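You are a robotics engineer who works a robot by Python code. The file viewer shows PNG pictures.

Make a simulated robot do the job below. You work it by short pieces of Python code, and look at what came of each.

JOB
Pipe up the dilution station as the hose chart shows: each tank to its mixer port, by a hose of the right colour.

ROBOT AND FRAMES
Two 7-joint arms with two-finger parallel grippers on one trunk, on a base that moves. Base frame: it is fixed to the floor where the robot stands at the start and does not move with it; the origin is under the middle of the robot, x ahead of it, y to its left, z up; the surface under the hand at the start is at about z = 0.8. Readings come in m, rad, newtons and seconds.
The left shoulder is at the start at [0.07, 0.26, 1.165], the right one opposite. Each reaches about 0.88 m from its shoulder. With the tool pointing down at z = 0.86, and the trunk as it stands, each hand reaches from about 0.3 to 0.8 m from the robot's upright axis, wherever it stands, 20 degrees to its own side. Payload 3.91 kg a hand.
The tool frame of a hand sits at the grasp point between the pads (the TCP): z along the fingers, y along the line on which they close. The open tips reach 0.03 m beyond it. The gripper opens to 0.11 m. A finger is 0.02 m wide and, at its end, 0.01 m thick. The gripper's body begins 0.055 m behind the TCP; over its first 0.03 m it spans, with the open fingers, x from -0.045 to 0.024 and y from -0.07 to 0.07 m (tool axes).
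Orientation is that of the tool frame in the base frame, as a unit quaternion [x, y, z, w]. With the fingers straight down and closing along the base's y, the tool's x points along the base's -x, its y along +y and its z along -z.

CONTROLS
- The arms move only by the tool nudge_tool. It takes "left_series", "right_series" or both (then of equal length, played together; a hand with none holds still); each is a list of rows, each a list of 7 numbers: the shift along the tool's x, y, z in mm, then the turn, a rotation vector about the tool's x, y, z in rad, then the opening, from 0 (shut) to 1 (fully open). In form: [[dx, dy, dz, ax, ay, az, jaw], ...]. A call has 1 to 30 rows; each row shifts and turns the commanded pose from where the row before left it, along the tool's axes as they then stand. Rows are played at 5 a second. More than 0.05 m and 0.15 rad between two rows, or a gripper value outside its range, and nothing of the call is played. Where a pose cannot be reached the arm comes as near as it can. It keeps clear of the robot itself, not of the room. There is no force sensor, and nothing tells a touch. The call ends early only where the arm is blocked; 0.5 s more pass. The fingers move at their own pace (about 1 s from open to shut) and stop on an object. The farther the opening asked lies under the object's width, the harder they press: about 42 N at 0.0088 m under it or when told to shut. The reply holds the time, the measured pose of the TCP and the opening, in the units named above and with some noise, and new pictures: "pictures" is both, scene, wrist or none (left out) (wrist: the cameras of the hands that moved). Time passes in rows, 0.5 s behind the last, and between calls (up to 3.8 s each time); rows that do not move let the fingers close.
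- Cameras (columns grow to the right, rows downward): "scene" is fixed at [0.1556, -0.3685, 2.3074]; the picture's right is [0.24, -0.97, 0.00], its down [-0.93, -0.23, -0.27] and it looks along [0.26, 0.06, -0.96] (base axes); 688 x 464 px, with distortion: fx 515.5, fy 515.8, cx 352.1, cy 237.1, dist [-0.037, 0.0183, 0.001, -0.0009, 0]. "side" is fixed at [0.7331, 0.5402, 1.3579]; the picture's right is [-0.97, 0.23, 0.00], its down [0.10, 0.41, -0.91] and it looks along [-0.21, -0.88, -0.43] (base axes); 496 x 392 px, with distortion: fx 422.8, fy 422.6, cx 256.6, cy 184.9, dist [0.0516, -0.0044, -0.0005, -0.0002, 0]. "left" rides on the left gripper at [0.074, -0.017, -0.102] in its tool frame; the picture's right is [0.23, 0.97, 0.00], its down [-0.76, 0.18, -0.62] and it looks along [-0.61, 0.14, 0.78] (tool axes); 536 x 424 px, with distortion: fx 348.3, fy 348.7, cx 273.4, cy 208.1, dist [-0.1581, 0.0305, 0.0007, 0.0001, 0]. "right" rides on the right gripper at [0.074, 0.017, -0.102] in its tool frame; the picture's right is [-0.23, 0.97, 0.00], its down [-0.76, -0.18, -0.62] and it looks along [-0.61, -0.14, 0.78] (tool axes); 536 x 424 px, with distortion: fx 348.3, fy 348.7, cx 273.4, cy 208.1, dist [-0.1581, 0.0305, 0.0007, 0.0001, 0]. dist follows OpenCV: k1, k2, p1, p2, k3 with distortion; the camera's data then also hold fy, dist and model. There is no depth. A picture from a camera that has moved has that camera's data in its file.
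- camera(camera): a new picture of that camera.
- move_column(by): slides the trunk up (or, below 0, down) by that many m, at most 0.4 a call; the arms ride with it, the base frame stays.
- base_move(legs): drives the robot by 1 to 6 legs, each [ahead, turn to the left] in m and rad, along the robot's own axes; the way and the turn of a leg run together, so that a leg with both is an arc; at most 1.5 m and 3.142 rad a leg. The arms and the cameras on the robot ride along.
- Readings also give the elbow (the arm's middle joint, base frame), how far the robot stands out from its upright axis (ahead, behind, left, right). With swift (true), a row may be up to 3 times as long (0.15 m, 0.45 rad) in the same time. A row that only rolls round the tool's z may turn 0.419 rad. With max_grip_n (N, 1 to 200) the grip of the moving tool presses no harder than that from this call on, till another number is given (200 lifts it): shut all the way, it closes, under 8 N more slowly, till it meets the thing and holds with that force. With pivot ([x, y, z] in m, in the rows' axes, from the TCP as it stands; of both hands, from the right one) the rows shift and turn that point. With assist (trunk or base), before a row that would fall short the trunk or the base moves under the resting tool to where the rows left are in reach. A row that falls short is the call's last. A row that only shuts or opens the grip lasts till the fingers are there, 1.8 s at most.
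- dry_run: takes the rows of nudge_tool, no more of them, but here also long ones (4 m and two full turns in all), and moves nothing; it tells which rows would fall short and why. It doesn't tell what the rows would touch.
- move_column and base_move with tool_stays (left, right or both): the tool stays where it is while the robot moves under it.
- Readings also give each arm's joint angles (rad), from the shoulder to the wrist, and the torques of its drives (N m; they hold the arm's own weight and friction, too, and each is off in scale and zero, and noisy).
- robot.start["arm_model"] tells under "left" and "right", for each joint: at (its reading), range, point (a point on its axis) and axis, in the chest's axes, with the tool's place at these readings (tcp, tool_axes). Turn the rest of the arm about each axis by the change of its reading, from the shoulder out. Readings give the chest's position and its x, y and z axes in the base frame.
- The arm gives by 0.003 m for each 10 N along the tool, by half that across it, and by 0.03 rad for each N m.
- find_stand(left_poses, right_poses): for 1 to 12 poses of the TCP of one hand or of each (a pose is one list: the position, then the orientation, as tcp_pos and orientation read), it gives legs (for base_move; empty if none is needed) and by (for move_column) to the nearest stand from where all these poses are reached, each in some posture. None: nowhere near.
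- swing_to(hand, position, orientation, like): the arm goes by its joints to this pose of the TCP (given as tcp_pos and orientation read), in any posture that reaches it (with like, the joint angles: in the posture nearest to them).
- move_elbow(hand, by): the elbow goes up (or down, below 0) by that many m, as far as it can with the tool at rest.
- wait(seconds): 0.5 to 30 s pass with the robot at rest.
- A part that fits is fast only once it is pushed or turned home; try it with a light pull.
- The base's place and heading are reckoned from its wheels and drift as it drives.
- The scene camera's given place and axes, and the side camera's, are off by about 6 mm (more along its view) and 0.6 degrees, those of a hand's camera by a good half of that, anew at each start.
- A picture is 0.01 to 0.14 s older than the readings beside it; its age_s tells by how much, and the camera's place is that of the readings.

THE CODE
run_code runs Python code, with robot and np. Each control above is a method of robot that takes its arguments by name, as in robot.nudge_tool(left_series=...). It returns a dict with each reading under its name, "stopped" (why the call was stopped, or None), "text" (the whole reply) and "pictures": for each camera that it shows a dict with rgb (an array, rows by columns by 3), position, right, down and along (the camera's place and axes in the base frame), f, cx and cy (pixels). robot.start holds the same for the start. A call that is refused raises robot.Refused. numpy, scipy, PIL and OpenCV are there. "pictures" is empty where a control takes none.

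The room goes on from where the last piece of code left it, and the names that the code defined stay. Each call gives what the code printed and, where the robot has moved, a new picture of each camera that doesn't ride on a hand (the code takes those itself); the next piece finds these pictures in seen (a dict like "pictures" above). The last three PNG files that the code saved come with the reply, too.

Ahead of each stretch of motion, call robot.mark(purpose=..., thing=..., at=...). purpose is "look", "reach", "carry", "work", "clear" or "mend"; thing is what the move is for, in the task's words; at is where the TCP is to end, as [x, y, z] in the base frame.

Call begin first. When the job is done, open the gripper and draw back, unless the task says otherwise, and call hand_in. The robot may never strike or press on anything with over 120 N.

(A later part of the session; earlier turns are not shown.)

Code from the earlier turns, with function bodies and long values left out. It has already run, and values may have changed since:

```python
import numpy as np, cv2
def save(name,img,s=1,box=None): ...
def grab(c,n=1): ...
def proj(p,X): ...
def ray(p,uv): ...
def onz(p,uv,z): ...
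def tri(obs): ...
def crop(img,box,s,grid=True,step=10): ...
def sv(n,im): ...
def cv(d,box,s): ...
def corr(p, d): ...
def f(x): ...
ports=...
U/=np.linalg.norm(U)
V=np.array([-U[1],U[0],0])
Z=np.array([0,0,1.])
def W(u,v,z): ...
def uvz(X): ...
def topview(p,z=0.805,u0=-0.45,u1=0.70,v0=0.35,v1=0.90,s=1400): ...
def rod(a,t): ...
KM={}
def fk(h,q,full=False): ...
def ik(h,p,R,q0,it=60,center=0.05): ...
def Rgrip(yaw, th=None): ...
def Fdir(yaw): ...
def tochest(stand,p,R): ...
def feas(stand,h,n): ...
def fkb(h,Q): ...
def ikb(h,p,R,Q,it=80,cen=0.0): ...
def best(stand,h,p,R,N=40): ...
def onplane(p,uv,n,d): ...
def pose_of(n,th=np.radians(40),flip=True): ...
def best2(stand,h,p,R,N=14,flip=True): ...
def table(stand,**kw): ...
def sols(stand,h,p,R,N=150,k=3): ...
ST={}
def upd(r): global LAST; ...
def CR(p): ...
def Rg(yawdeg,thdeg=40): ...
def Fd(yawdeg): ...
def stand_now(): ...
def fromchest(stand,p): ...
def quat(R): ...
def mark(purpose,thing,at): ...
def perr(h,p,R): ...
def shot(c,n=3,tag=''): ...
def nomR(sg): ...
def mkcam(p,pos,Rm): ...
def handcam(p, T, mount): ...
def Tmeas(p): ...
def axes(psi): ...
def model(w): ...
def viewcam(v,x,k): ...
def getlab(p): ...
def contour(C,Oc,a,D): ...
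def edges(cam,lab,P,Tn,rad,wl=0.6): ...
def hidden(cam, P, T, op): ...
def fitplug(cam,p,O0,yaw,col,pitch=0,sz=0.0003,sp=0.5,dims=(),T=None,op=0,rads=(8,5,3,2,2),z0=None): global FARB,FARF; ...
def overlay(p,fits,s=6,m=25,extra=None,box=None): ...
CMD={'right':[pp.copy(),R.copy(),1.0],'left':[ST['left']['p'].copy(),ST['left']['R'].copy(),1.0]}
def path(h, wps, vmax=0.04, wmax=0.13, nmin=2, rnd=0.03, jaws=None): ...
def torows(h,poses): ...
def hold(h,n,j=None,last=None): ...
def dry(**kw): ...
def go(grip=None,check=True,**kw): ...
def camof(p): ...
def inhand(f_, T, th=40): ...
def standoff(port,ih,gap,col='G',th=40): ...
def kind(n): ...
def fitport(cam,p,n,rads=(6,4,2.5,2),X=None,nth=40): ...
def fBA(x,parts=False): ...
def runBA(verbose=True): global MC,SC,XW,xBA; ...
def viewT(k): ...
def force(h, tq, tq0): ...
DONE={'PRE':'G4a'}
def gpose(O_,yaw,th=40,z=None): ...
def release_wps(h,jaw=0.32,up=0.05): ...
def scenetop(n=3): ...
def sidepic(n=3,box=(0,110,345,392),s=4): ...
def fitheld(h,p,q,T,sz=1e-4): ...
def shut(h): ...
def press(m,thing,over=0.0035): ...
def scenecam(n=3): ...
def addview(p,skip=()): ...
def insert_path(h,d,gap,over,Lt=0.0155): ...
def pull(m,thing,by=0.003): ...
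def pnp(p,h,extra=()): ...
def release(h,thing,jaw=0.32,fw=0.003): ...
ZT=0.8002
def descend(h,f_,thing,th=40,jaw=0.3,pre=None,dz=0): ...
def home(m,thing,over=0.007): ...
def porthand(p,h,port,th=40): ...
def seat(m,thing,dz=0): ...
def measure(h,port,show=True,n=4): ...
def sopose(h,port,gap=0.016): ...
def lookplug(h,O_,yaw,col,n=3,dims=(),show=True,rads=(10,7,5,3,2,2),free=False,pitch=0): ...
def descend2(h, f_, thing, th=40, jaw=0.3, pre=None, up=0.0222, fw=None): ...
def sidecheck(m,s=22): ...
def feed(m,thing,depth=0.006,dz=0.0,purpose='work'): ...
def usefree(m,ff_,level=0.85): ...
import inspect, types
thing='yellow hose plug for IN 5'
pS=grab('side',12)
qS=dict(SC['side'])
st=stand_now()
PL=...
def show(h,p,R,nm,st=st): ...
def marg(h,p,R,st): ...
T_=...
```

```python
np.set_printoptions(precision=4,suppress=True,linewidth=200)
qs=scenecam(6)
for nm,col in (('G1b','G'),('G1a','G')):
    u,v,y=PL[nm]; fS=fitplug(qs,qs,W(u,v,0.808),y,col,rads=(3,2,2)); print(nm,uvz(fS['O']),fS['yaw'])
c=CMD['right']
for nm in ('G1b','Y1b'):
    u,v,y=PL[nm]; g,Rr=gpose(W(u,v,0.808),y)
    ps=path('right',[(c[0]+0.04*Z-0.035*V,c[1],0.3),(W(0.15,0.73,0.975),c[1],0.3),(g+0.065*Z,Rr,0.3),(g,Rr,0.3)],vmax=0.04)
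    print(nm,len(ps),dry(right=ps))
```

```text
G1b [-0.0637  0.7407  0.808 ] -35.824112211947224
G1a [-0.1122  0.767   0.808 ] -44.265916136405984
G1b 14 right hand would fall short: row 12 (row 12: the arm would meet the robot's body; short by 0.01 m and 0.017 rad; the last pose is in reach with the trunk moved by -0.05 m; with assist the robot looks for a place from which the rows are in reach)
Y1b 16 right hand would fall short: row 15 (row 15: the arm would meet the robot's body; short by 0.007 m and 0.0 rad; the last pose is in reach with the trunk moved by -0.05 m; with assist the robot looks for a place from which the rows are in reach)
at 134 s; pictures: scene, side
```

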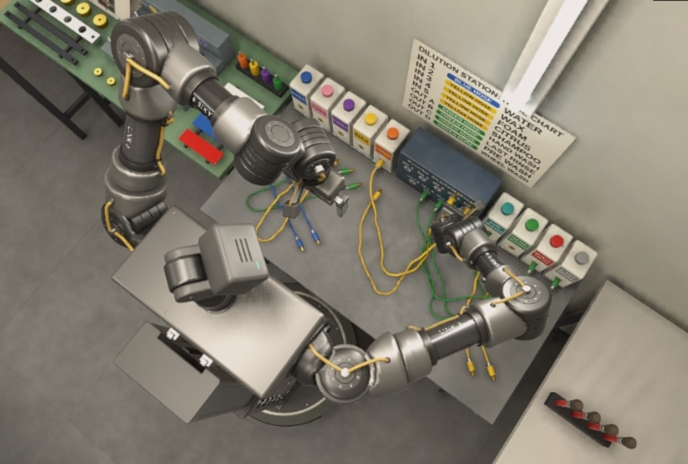

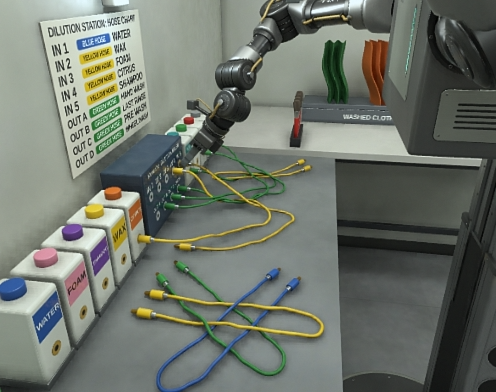

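```python
PL['G1b']=(-0.063,0.741,-37); PL['G1a']=(-0.112,0.767,-44); PL['Y4a']=(0.525,0.503,-135)
def PO(n):
    if n in PL: u,v,y=PL[n]; g,Rr=gpose(W(u,v,0.808),y)
    else: g,Rr=XW[n]-0.023*V+0.023*Z,Rg(0)
    return [float(a) for a in np.r_[g,quat(Rr)]]
def fs_(l=(),r=()):
    kw={}
    if l: kw['left_poses']=[PO(n) for n in l]
    if r: kw['right_poses']=[PO(n) for n in r]
    x=robot.find_stand(**kw); print('L',l,'R',r,'->',x['text'][:300].replace('\n',' | '))
fs_(l=['G1b','OUTA','Y1b','B1','IN1'])
fs_(l=['IN3'])
fs_(l=['G1b','OUTA','Y1b','IN3','B1','IN1','Y1a','FOAM','B2','WATER'])
fs_(r=['G1b','OUTA','Y1b','IN3'])
fs_(r=['G1a','HAND'])
fs_(r=['G1a','HAND','WAX','Y4a','IN2'],l=['Y2a','SHAMPOO'])
fs_(r=['G1b','OUTA','Y1b','IN3','G1a','HAND','WAX','Y4a','IN2'],l=['B1','IN1','Y2a','SHAMPOO','WATER','B2'])
fs_(r=['G1b','OUTA','Y1b','IN3','G1a','HAND','WAX','Y4a','IN2','B1','IN1'],l=['Y2a','SHAMPOO','WATER','B2'])
```

```text
L ['G1b', 'OUTA', 'Y1b', 'B1', 'IN1'] R () -> legs: [[0.0, -0.785], [0.1061, 0.0], [0.0, 0.785]] | by: 0.0
L ['IN3'] R () -> legs: [[0.0, -0.785], [0.1061, 0.0], [0.0, 0.785]] | by: 0.0
L ['G1b', 'OUTA', 'Y1b', 'IN3', 'B1', 'IN1', 'Y1a', 'FOAM', 'B2', 'WATER'] R () -> legs: [[0.0, -0.785], [0.1061, 0.0], [0.0, 0.785]] | by: 0.0
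L () R ['G1b', 'OUTA', 'Y1b', 'IN3'] -> legs: [[0.0, -1.571], [-0.075, 0.0], [0.0, 1.571]] | by: -0.1
L () R ['G1a', 'HAND'] -> legs: [[0.0, -1.571], [-0.075, 0.0], [0.0, 1.833]] | by: -0.1
L ['Y2a', 'SHAMPOO'] R ['G1a', 'HAND', 'WAX', 'Y4a', 'IN2'] -> legs: [[0.0, -1.571], [-0.075, 0.0], [0.0, 1.571]] | by: -0.1
L ['B1', 'IN1', 'Y2a', 'SHAMPOO', 'WATER', 'B2'] R ['G1b', 'OUTA', 'Y1b', 'IN3', 'G1a', 'HAND', 'WAX', 'Y4a', 'IN2'] -> legs: [[0.0, 0.785], [0.1061, 0.0], [0.0, -0.785]] | by: 0.0
L ['Y2a', 'SHAMPOO', 'WATER', 'B2'] R ['G1b', 'OUTA', 'Y1b', 'IN3', 'G1a', 'HAND', 'WAX', 'Y4a', 'IN2', 'B1', 'IN1'] -> legs: [[0.0, -1.571], [0.075, 0.0], [0.0, 2.094]] | by: -0.1
at 134 s; pictures: scene, side
```

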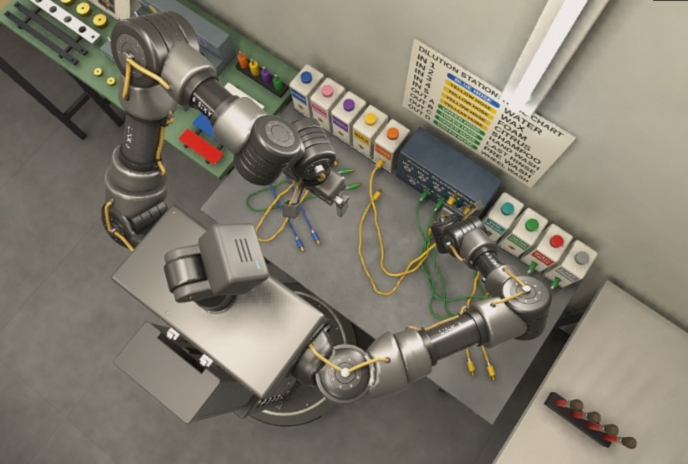

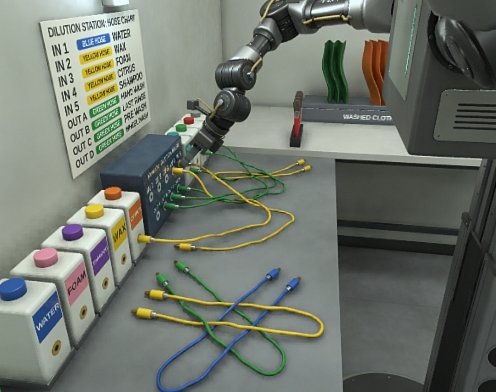

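```python
CB=np.r_[LAST['robot x, y, heading'][:2],0]
def virt(p,R,hd,dz):
    Rz=rod(Z,-np.radians(hd)); return CB+Rz@(p-CB)-dz*Z,Rz@R
def POSE(n):
    if n in PL: u,v,y=PL[n]; return gpose(W(u,v,0.808),y)
    return XW[n]-0.023*V+0.023*Z+0.004*V,Rg(0)
def dtest(h,n,hd,dz,txt=False):
    g,Rr=POSE(n); pre=g+0.06*Z if n in PL else g-0.05*V
    a=virt(pre,Rr,hd,dz); b=virt(g,Rr,hd,dz); c=CMD[h]
    if h=='right': w=[(c[0]+0.04*Z-0.035*V,c[1],0.3)]
    else: w=[(W(-0.1,0.58,1.2),Rg(-90,10),0.3),(W(-0.15,0.65,1.05),Rg(-45,30),0.3)]
    t=dry(**{h:w+[a+(0.3,),b+(0.3,)]})
    if txt: return t
    if 'every row is in reach' in t: return 'ok'
    import re
    s=re.search(r'short by ([0-9.]+) m',t); return ('B' if 'body' in t else 'A' if 'other' in t else 'x')+(s.group(1) if s else '')
print(dtest('left','G1b',0,0,True))
for hd in (0,8,15,22):
    for dz in (0,-0.06,-0.12):
        print('R',hd,dz,{n:dtest('right',n,hd,dz) for n in ['G1b','Y1b','G1a','WAX','Y4a','HAND','B1']})
for hd in (-15,-8,0,8,15):
    for dz in (0,-0.06,-0.12):
        print('L',hd,dz,{n:dtest('left',n,hd,dz) for n in ['G1b','OUTA','IN3','B1','IN1','Y2a','WATER']})
```

```text
every row is in reach
R 0 0 {'G1b': 'B0.009', 'Y1b': 'B0.007', 'G1a': 'B0.048', 'WAX': 'ok', 'Y4a': 'ok', 'HAND': 'ok', 'B1': 'x0.187'}
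R 0 -0.06 {'G1b': 'B0.008', 'Y1b': 'ok', 'G1a': 'B0.059', 'WAX': 'ok', 'Y4a': 'ok', 'HAND': 'ok', 'B1': 'A0.187'}
R 0 -0.12 {'G1b': 'A0.072', 'Y1b': 'A0.02', 'G1a': 'x0.11', 'WAX': 'ok', 'Y4a': 'A0.024', 'HAND': 'ok', 'B1': 'A0.192'}
R 8 0 {'G1b': 'ok', 'Y1b': 'ok', 'G1a': 'B0.005', 'WAX': 'ok', 'Y4a': 'ok', 'HAND': 'ok', 'B1': 'x0.14'}
R 8 -0.06 {'G1b': 'A0.018', 'Y1b': 'ok', 'G1a': 'ok', 'WAX': 'ok', 'Y4a': 'ok', 'HAND': 'ok', 'B1': 'A0.139'}
R 8 -0.12 {'G1b': 'A0.03', 'Y1b': 'ok', 'G1a': 'A0.063', 'WAX': 'ok', 'Y4a': 'A0.159', 'HAND': 'ok', 'B1': 'A0.145'}
R 15 0 {'G1b': 'ok', 'Y1b': 'ok', 'G1a': 'ok', 'WAX': 'ok', 'Y4a': 'A0.305', 'HAND': 'ok', 'B1': 'x0.079'}
R 15 -0.06 {'G1b': 'ok', 'Y1b': 'ok', 'G1a': 'A0.02', 'WAX': 'ok', 'Y4a': 'A0.335', 'HAND': 'ok', 'B1': 'A0.073'}
R 15 -0.12 {'G1b': 'ok', 'Y1b': 'ok', 'G1a': 'x0.023', 'WAX': 'ok', 'Y4a': 'A0.327', 'HAND': 'ok', 'B1': 'A0.084'}
R 22 0 {'G1b': 'ok', 'Y1b': 'ok', 'G1a': 'ok', 'WAX': 'ok', 'Y4a': 'A0.358', 'HAND': 'ok', 'B1': 'ok'}
R 22 -0.06 {'G1b': 'ok', 'Y1b': 'ok', 'G1a': 'ok', 'WAX': 'ok', 'Y4a': 'B0.374', 'HAND': 'ok', 'B1': 'ok'}
R 22 -0.12 {'G1b': 'ok', 'Y1b': 'ok', 'G1a': 'ok', 'WAX': 'ok', 'Y4a': 'B0.391', 'HAND': 'ok', 'B1': 'ok'}
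L -15 0 {'G1b': 'ok', 'OUTA': 'ok', 'IN3': 'ok', 'B1': 'ok', 'IN1': 'ok', 'Y2a': 'ok', 'WATER': 'ok'}
L -15 -0.06 {'G1b': 'ok', 'OUTA': 'ok', 'IN3': 'ok', 'B1': 'ok', 'IN1': 'ok', 'Y2a': 'ok', 'WATER': 'ok'}
L -15 -0.12 {'G1b': 'ok', 'OUTA': 'ok', 'IN3': 'ok', 'B1': 'ok', 'IN1': 'ok', 'Y2a': 'ok', 'WATER': 'ok'}
L -8 0 {'G1b': 'ok', 'OUTA': 'ok', 'IN3': 'ok', 'B1': 'ok', 'IN1': 'ok', 'Y2a': 'ok', 'WATER': 'ok'}
L -8 -0.06 {'G1b': 'ok', 'OUTA': 'ok', 'IN3': 'ok', 'B1': 'ok', 'IN1': 'ok', 'Y2a': 'ok', 'WATER': 'ok'}
L -8 -0.12 {'G1b': 'ok', 'OUTA': 'ok', 'IN3': 'ok', 'B1': 'ok', 'IN1': 'ok', 'Y2a': 'ok', 'WATER': 'ok'}
L 0 0 {'G1b': 'ok', 'OUTA': 'ok', 'IN3': 'B0.014', 'B1': 'ok', 'IN1': 'ok', 'Y2a': 'ok', 'WATER': 'ok'}
L 0 -0.06 {'G1b': 'ok', 'OUTA': 'ok', 'IN3': 'A0.003', 'B1': 'ok', 'IN1': 'ok', 'Y2a': 'ok', 'WATER': 'ok'}
L 0 -0.12 {'G1b': 'ok', 'OUTA': 'ok', 'IN3': 'A0.005', 'B1': 'ok', 'IN1': 'ok', 'Y2a': 'ok', 'WATER': 'ok'}
L 8 0 {'G1b': 'ok', 'OUTA': 'B0.025', 'IN3': 'A0.056', 'B1': 'ok', 'IN1': 'ok', 'Y2a': 'ok', 'WATER': 'ok'}
L 8 -0.06 {'G1b': 'ok', 'OUTA': 'ok', 'IN3': 'A0.081', 'B1': 'ok', 'IN1': 'ok', 'Y2a': 'ok', 'WATER': 'ok'}
L 8 -0.12 {'G1b': 'ok', 'OUTA': 'A0.005', 'IN3': 'A0.09', 'B1': 'ok', 'IN1': 'ok', 'Y2a': 'ok', 'WATER': 'ok'}
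L 15 0 {'G1b': 'ok', 'OUTA': 'B0.034', 'IN3': 'B0.087', 'B1': 'ok', 'IN1': 'A0.052', 'Y2a': 'ok', 'WATER': 'ok'}
L 15 -0.06 {'G1b': 'ok', 'OUTA': 'B0.017', 'IN3': 'A0.12', 'B1': 'ok', 'IN1': 'A0.039', 'Y2a': 'ok', 'WATER': 'ok'}
L 15 -0.12 {'G1b': 'ok', 'OUTA': 'A0.059', 'IN3': 'A0.145', 'B1': 'ok', 'IN1': 'A0.053', 'Y2a': 'ok', 'WATER': 'ok'}
at 134 s; pictures: scene, side
```

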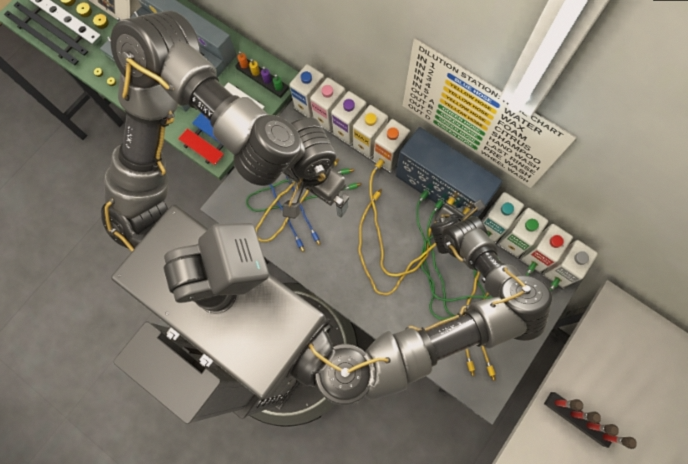

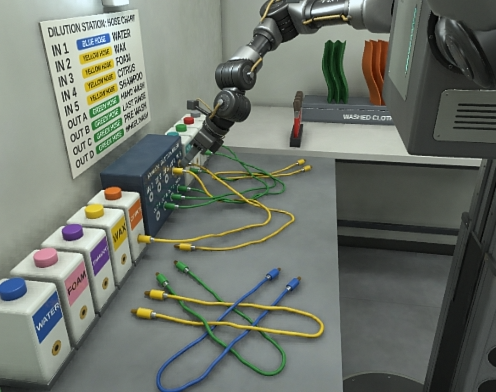

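```python
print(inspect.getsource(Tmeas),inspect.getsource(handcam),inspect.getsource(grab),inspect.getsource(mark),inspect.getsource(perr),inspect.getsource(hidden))
for hd in (9,10,11,12,13):
    for dz in (0,-0.03):
        print(hd,dz,'R',{n:dtest('right',n,hd,dz) for n in ['G1b','Y1b','G1a']},'L',{n:dtest('left',n,hd,dz) for n in ['B1','IN1','Y2a','B2']})
print(dtest('left','IN1',15,0,True)); print(dtest('left','IN1',13,0,True))
```

```text
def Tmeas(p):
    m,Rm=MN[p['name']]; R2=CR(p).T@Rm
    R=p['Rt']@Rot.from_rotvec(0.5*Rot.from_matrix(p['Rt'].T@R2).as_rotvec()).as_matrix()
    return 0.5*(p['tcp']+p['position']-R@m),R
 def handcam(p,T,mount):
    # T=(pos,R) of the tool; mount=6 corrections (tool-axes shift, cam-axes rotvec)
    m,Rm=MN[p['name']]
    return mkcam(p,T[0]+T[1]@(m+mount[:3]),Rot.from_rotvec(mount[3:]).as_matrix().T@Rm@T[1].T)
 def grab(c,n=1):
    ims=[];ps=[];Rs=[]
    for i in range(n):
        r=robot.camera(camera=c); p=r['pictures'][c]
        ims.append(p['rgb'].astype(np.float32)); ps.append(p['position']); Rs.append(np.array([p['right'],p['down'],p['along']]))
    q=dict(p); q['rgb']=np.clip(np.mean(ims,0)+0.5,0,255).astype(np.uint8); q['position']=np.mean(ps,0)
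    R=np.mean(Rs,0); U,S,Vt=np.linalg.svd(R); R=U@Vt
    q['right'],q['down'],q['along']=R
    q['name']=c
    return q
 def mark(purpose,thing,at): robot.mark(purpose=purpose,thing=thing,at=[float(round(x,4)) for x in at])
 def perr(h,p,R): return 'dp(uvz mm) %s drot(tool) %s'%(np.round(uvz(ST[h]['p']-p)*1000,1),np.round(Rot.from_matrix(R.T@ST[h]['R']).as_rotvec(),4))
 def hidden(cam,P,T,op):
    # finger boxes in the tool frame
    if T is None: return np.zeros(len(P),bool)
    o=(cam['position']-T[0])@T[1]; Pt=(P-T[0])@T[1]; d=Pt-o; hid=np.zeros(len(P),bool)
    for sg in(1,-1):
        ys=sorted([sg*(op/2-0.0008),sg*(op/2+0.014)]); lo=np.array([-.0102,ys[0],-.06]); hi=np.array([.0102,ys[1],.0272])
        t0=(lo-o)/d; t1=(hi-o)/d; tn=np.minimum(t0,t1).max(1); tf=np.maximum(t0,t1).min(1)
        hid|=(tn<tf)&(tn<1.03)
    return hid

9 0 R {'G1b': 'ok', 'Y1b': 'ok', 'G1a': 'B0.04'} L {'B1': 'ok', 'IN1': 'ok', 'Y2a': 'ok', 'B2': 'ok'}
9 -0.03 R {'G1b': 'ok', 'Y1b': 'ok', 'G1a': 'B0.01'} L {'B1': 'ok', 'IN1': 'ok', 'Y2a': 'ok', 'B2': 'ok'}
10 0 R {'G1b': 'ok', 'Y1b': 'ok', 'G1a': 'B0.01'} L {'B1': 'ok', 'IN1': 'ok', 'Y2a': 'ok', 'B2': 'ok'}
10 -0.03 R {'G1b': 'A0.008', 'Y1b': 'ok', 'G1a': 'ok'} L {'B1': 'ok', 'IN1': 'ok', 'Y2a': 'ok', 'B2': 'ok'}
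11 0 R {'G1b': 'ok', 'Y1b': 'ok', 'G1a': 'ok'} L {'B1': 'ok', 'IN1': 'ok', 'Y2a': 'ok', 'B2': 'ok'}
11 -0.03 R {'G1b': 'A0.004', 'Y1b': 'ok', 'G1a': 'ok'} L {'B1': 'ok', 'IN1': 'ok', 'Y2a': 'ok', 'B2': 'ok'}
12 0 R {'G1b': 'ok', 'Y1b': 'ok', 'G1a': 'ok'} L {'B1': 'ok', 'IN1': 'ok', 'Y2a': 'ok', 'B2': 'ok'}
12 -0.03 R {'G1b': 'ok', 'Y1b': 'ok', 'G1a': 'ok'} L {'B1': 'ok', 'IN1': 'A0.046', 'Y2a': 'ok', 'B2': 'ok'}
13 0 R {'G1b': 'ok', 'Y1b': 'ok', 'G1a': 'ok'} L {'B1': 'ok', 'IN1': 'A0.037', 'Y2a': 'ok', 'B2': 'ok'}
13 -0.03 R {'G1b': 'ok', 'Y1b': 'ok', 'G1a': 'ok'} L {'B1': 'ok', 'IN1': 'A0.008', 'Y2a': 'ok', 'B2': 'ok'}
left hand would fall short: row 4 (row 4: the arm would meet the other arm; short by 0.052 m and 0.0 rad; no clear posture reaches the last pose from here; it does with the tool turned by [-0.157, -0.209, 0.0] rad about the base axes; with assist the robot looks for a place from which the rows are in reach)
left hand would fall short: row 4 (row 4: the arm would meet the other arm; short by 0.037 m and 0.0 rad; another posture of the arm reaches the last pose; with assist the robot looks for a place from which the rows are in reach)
at 134 s; pictures: scene, side
```

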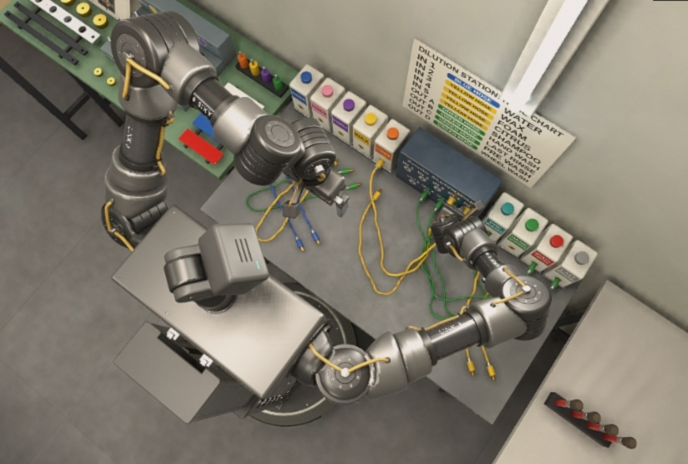

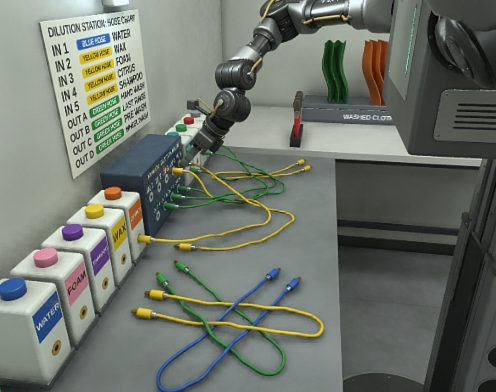

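```python
h='right'; release(h,thing,jaw=0.3,fw=0.0035)
c=CMD[h]
go(right=path(h,[(c[0]+0.035*Z-0.03*V,c[1],0.3),(W(0.25,0.70,0.985),c[1],0.3)],vmax=0.04,rnd=0.02))
b0=np.array(LAST['robot x, y, heading']); before={k:(ST[k]['p'].copy(),ST[k]['R'].copy()) for k in ST}
thing='green hose plug for OUT A'; g,Rr=POSE('G1b'); mark('reach',thing,g)
r=upd(robot.base_move(legs=[[0.0,float(np.radians(11.5))]]))
b1=np.array(LAST['robot x, y, heading']); print(b0,b1,np.degrees(b1[2]-b0[2]),r['clock'])
Rz=rod(Z,b1[2]-b0[2])
for k in CMD:
    CMD[k]=[np.r_[b1[:2],0]+Rz@(CMD[k][0]-np.r_[b0[:2],0]),Rz@CMD[k][1],CMD[k][2]]; print(k,uvz(ST[k]['p']),perr(k,*CMD[k][:2]))
pT=shot('right',4,'after turn'); q,T=camof(pT)
pf=[g_ for g_ in (fitport(q,pT,n_) for n_ in ports if n_ not in DONE) if g_]
print([(g_['n'],np.round(g_['d'],1).tolist(),round(float(g_['good']),2),round(float(g_['score']))) for g_ in pf])
sv('a.png',overlay(pT,pf,3,box=(0,0,536,310)))
```

```text
right n=2 t=135.3 at [0.2643 0.8154 0.933 ] dp(uvz mm) [ 2.5 -1.4  1.1] drot(tool) [-0.0011 -0.0036  0.0061] open 0.0335 q [ 1.48  0.65 -2.09  1.77 -0.6  -0.77 -0.68] chest z 1.3154
right n=5 t=136.7 at [0.2492 0.7006 0.9869] dp(uvz mm) [-0.8  0.6  1.9] drot(tool) [0.0026 0.0067 0.0015] open 0.0335 q [ 1.62  0.62 -2.15  2.26 -1.09 -1.01 -0.02] chest z 1.3151
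[ 0.1879 -0.0749 -0.388 ] [ 0.1896 -0.0735 -0.18  ] 11.917522138721123 138.6
right [0.1458 0.7404 0.9851] dp(uvz mm) [ 6.  -1.9  0.1] drot(tool) [-0.0049  0.0032  0.0064]
left [-0.0502  0.518   1.3608] dp(uvz mm) [ 5.6  0.2 -1.2] drot(tool) [-0.002   0.0004  0.008 ]
[('WAX', [1.3, -0.4, 11.0], 0.93, 26), ('IN1', [0.9, -1.2, 12.3], 1.0, 49), ('IN2', [0.8, -1.4, 12.3], 1.0, 53), ('IN3', [1.0, -1.4, 12.2], 1.0, 54), ('OUTA', [0.8, -1.3, 12.3], 1.0, 41)]
at 139 s; pictures: scene, side, a.png
```

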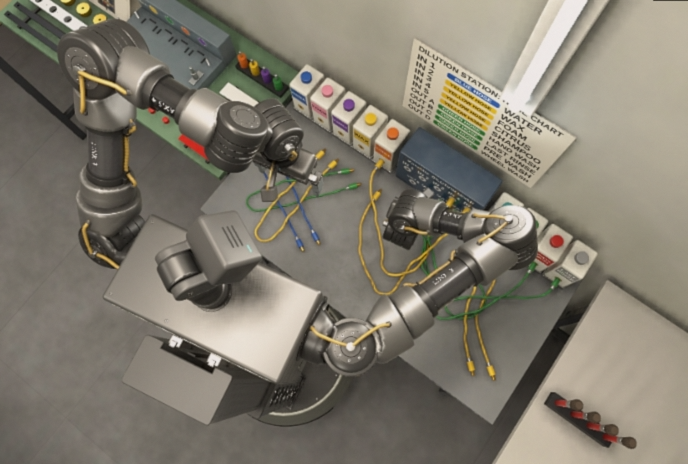

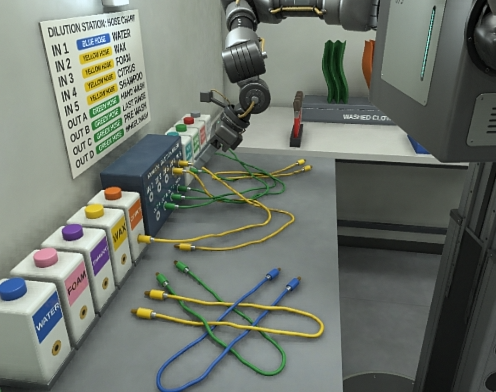

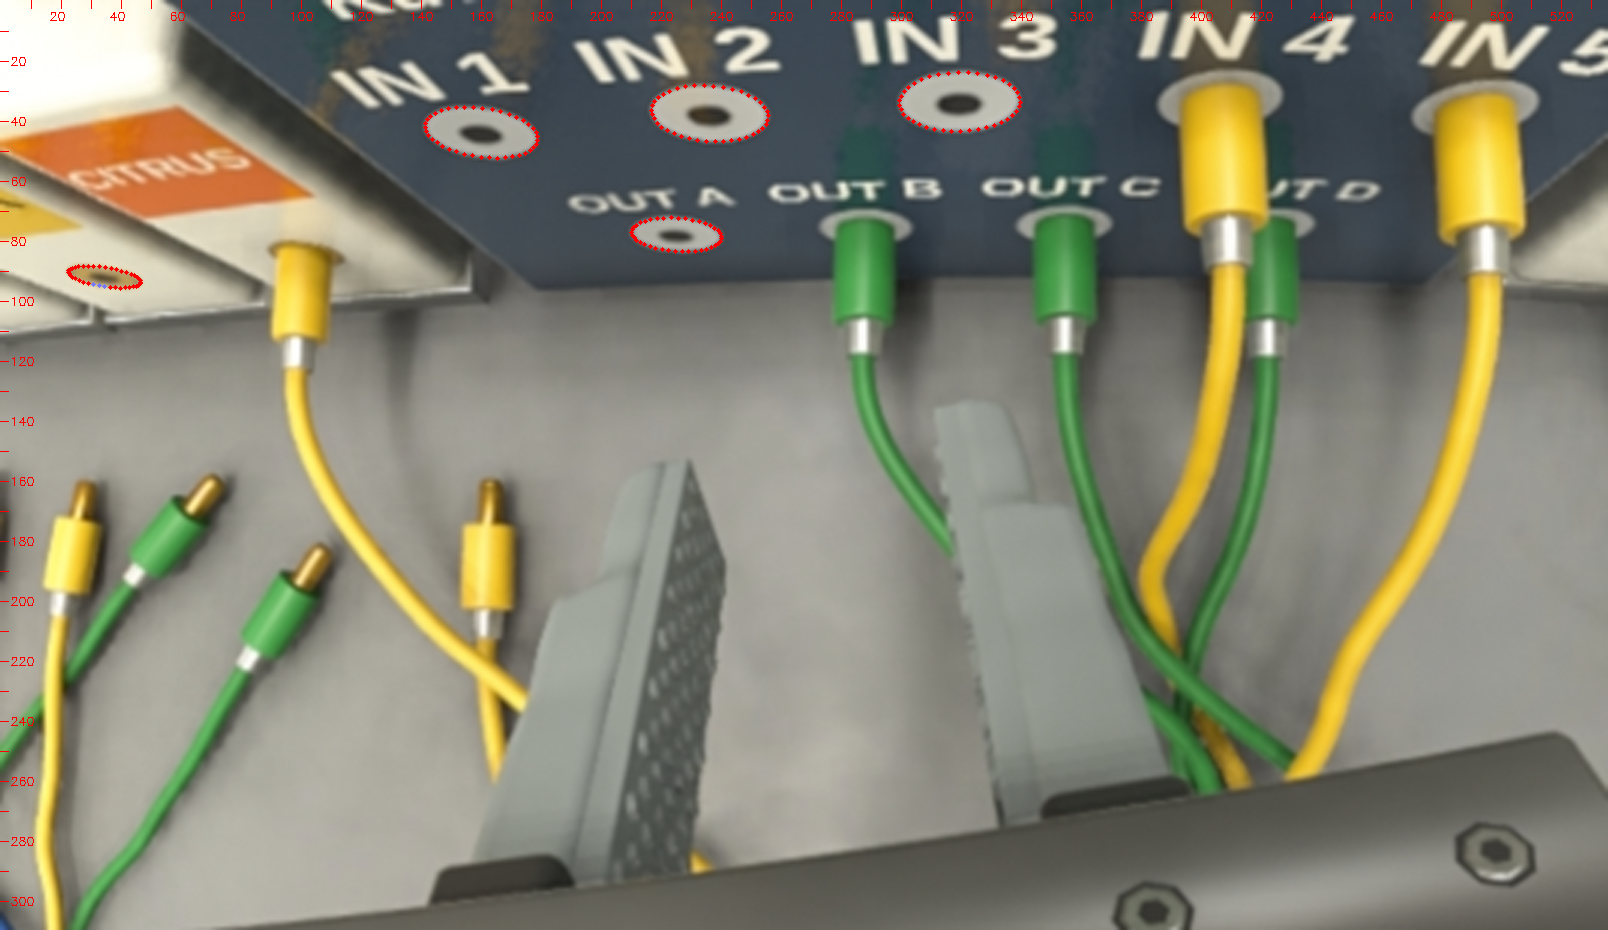

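```python
Rz2=rod(Z,np.radians(11.5)); cb=np.r_[0.5*(b0[:2]+b1[:2]),0]
for k in CMD:
    p_old=np.r_[b0[:2],0]+Rz.T@(CMD[k][0]-np.r_[b1[:2],0]); R_old=Rz.T@CMD[k][1]
    CMD[k]=[cb+Rz2@(p_old-cb),Rz2@R_old,CMD[k][2]]; print(k,perr(k,*CMD[k][:2]))
q,T,pf,x_=pnp(pT,'right'); print('corr',np.round(uvz(x_[:3]),1),np.round(x_[3:],1),'T-cmd',np.round(uvz(T[0]-CMD['right'][0])*1e3,1))
fS=fitplug(q,pT,W(-0.063,0.741,ZT+0.0078),-37,'G',rads=(5,3,2,2)); print(uvz(fS['O']),fS['yaw'])
g,Rr=gpose(fS['O'],fS['yaw']); mark('reach',thing,g); c=CMD[h]
ps=path(h,[(W(0.0,0.72,0.945),Rg(-22),0.3),(g+0.065*Z,Rr,0.3)],vmax=0.04,wmax=0.13,rnd=0.04)
print(dry(right=ps+[(g,Rr,0.3)]))
go(right=ps)
f_=lookplug(h,fS['O'],fS['yaw'],'G')
```

```text
right dp(uvz mm) [0.  0.  0.1] drot(tool) [-0.0002  0.0032  0.0008]
left dp(uvz mm) [ 1.3  0.7 -1.2] drot(tool) [-0.002   0.0004  0.0007]
corr [-0.9  0.4  0.6] [ 1.2  0.3 -1.3] T-cmd [ 0.1  0.4 -0.3]
[-0.0718  0.7404  0.7984] -36.31019694768878
right hand would fall short: row 9, 10 (row 9: joint 2, 5 at its end (1 is at the shoulder); short by 0.008 m and 0.017 rad; another posture of the arm reaches the last pose; with assist the robot looks for a place from which the rows are in reach)
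Traceback (most recent call last):
  File "code81", line 10, in <module>
    go(right=ps)
    ~~^^^^^^^^^^
  File "code20", line 39, in go
    if 'every row is in reach' not in t: raise Exception('DRY: '+t)
                                         ^^^^^^^^^^^^^^^^^^^^^^^^^^
Exception: DRY: right hand would fall short: row 9 (row 9: joint 2, 5 at its end (1 is at the shoulder); short by 0.008 m and 0.017 rad; another posture of the arm reaches the last pose; with assist the robot looks for a place from which the rows are in reach)
at 139 s; pictures: scene, side
```

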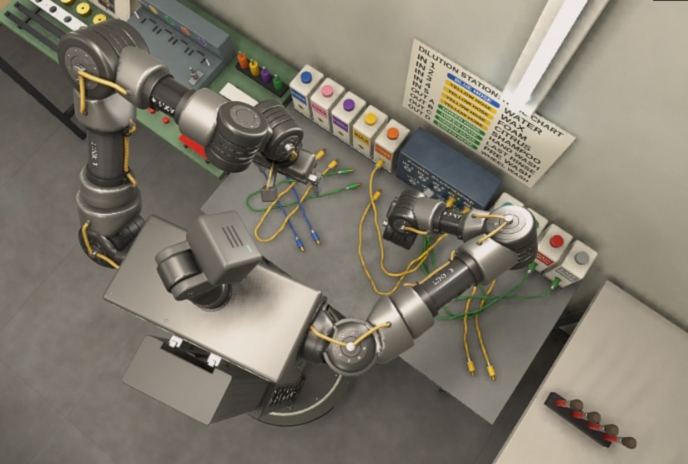

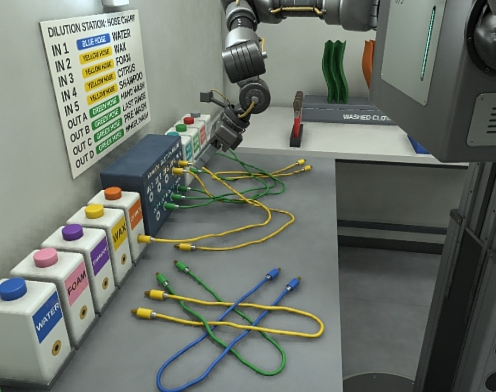

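```python
qs=scenecam(6); fS=fitplug(qs,qs,W(-0.063,0.741,0.808),-37,'G',rads=(3,2,2)); print(uvz(fS['O']),fS['yaw'])
g,Rr=gpose(fS['O'],-37); print(ST[h]['q'])
np.set_printoptions(precision=2,suppress=True,linewidth=200)
st=stand_now(); print(st)
show('right',g,Rr,'G1b',st); show('right',g+0.065*Z,Rr,'G1b pre',st)
for nm,w in dict(a=[(W(0.0,0.72,0.945),Rg(-22),0.3)],b=[],c=[(W(0.06,0.75,0.93),Rg(-5),0.3)],d=[(W(0.03,0.76,0.92),Rg(-30),0.3)],e=[(W(-0.03,0.76,0.92),Rg(-5),0.3)]).items():
  for up in (0.065,0.045):
    ps=path(h,w+[(g+up*Z,Rr,0.3)],vmax=0.04,wmax=0.13,rnd=0.04)
    print(nm,up,len(ps),dry(right=ps+[(g,Rr,0.3)])[:170])
np.set_printoptions(precision=4,suppress=True,linewidth=200)
```

```text
[-0.0637  0.7408  0.808 ] -36.61741278362323
[ 1.62   0.62  -2.152  2.26  -1.089 -1.009 -0.023]
(np.float64(0.0009401296869147912), np.float64(0.20516782436866599), np.float64(0.20388150670805727), np.float64(1.3133))
G1b right [([0.67, -0.04, -1.26, 1.24, -0.09, -1.8, -1.1], 0.2), ([1.19, -0.39, -2.19, 0.86, -1.46, -0.52, 0.77], 0.01), ([0.7, -0.23, -1.61, 0.86, 1.46, -1.77, -2.37], 0.01)]
G1b pre right [([0.71, -0.01, -1.23, 1.43, 0.0, -1.97, -1.25], 0.03)]
a 0.065 9 every row is in reach
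a 0.045 9 every row is in reach
b 0.065 9 every row is in reach
b 0.045 9 every row is in reach
c 0.065 9 every row is in reach
c 0.045 9 every row is in reach
d 0.065 10 every row is in reach
d 0.045 11 every row is in reach
e 0.065 11 every row is in reach
e 0.045 11 every row is in reach
at 139 s; pictures: scene, side
```

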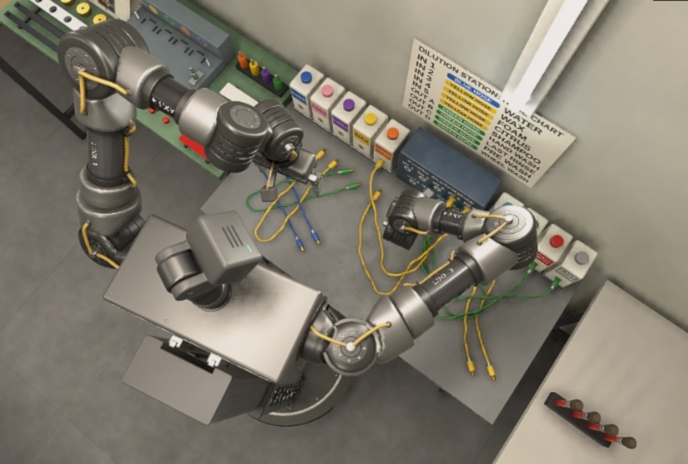

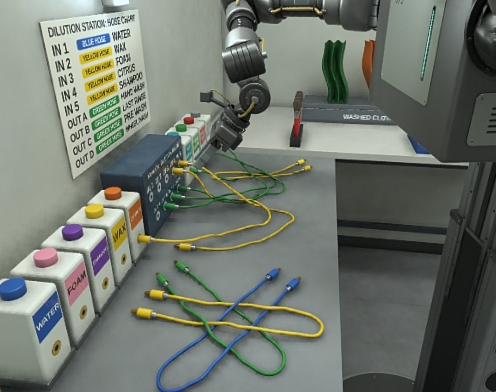

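```python
mark('reach',thing,g)
ps=path(h,[(g+0.05*Z,Rr,0.3)],vmax=0.04,wmax=0.13)
go(right=ps)
f_=lookplug(h,fS['O'],fS['yaw'],'G')
```

```text
right n=9 t=141.6 at [-0.0737  0.729   0.8811] dp(uvz mm) [ 0.   1.7 -0.1] drot(tool) [ 0.0006  0.0011 -0.0001] open 0.0335 q [ 1.38 -0.41 -2.3   1.1  -1.46 -0.31  0.96] chest z 1.3152
plug [-0.0632  0.741   0.808 ] yaw -36.2 pitch -0.2 rms 0.11 used 62 T-cmd [ 1.2  1.  -0.8]
at 142 s; pictures: scene, side, a.png
```

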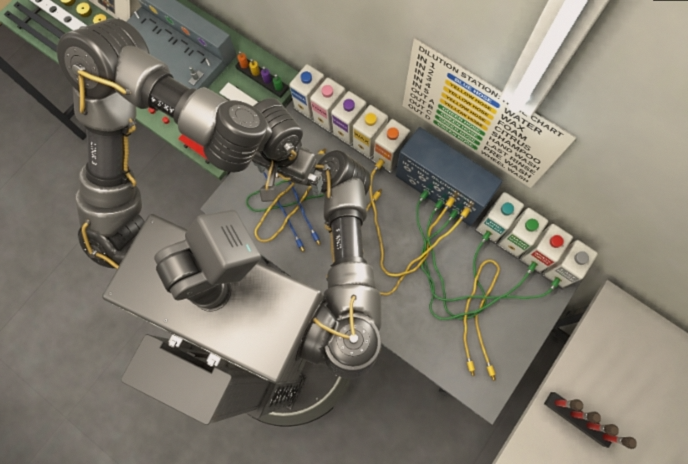

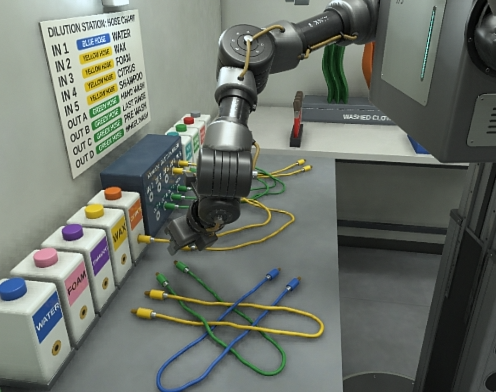

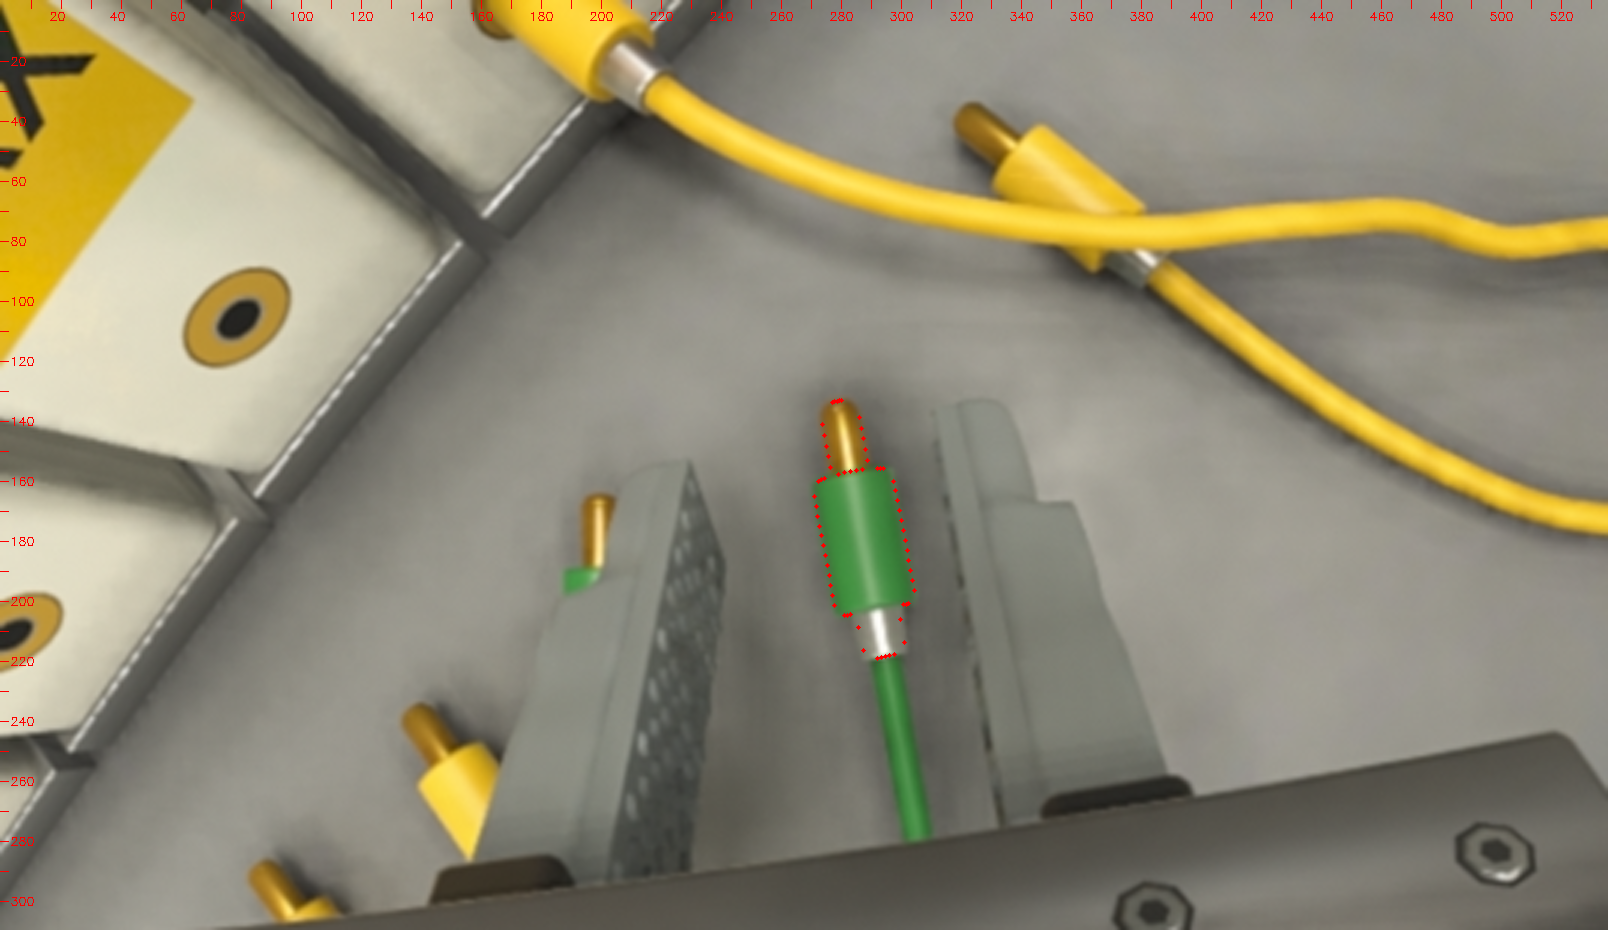

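```python
g,Rr=gpose(f_['O'],f_['yaw']); so=XW['OUTA']-0.061*V+0.023*Z
t_=dry(right=[(g,Rr,0.3),(g+0.045*Z+0.015*U,Rg(-33),0),(W(0.0,0.725,0.90),Rg(-20),0),(W(0.065,0.755,0.885),Rg(0),0),(so,Rg(0),0),(so+0.04*V,Rg(0),0)]); print(t_)
assert 'every row' in t_
f2=descend(h,f_,thing,jaw=0.28); f3=shut(h)
tg,Rr=sopose(h,'OUTA'); mark('carry',thing,tg); c=CMD[h]
ps=path(h,[(c[0]+0.045*Z+0.015*U,Rg(-33),0),(W(0.0,0.725,0.90),Rg(-20),0),(W(0.065,0.755,0.885),Rr,0),(tg,Rr,0)],vmax=0.03,rnd=0.025)
go(right=ps)
m=measure(h,'OUTA')
sv('c.png',sidepic(4,(100,150,345,392),5))
```

```text
every row is in reach
right n=5 t=143.6 at [-0.075   0.7273  0.8326] dp(uvz mm) [-0.7  0.8  1.4] drot(tool) [0.0051 0.0016 0.0068] open 0.0310 q [ 1.22 -0.41 -2.26  0.89 -1.43 -0.47  0.8 ] chest z 1.316
straddle: size-based [ 16.4  -1.1 -23.5] [0.2 0. ] rms 0.10 | table-based up -23.6
right n=1 t=144.4 at [-0.074   0.7287  0.8333] dp(uvz mm) [0.3 2.2 2.1] drot(tool) [0.0051 0.0016 0.0068] open 0.0140 q [ 1.22 -0.41 -2.26  0.89 -1.43 -0.47  0.8 ] chest z 1.3161
held [ 15.9  -0.1 -23.3] [ 0.5 -0.2] rms 0.10
right n=10 t=146.9 at [0.0792 0.787  0.8704] dp(uvz mm) [-1.2  0.8  1.1] drot(tool) [0.0002 0.0027 0.0002] open 0.0139 q [ 1.47  0.24 -2.35  1.75 -0.88 -0.92  0.14] chest z 1.3169
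pose corr [-0.7  0.7  0.7] [-0.6  0.4 -0.5] [('IN1', 0.72), ('OUTA', 1.0)] [-0.05  0.01 12.15]
held [ 16.1  -0.1 -24. ] [0.4 0. ] rms 0.11 up: grasp -23.3 size-based -24.8 yaw 0.4
OFFSET du 2.7 dz -2.0 gap 14.8 T-cmd [-1.5  1.2  1.4]
at 147 s; pictures: scene, side, a.png, c.png
```

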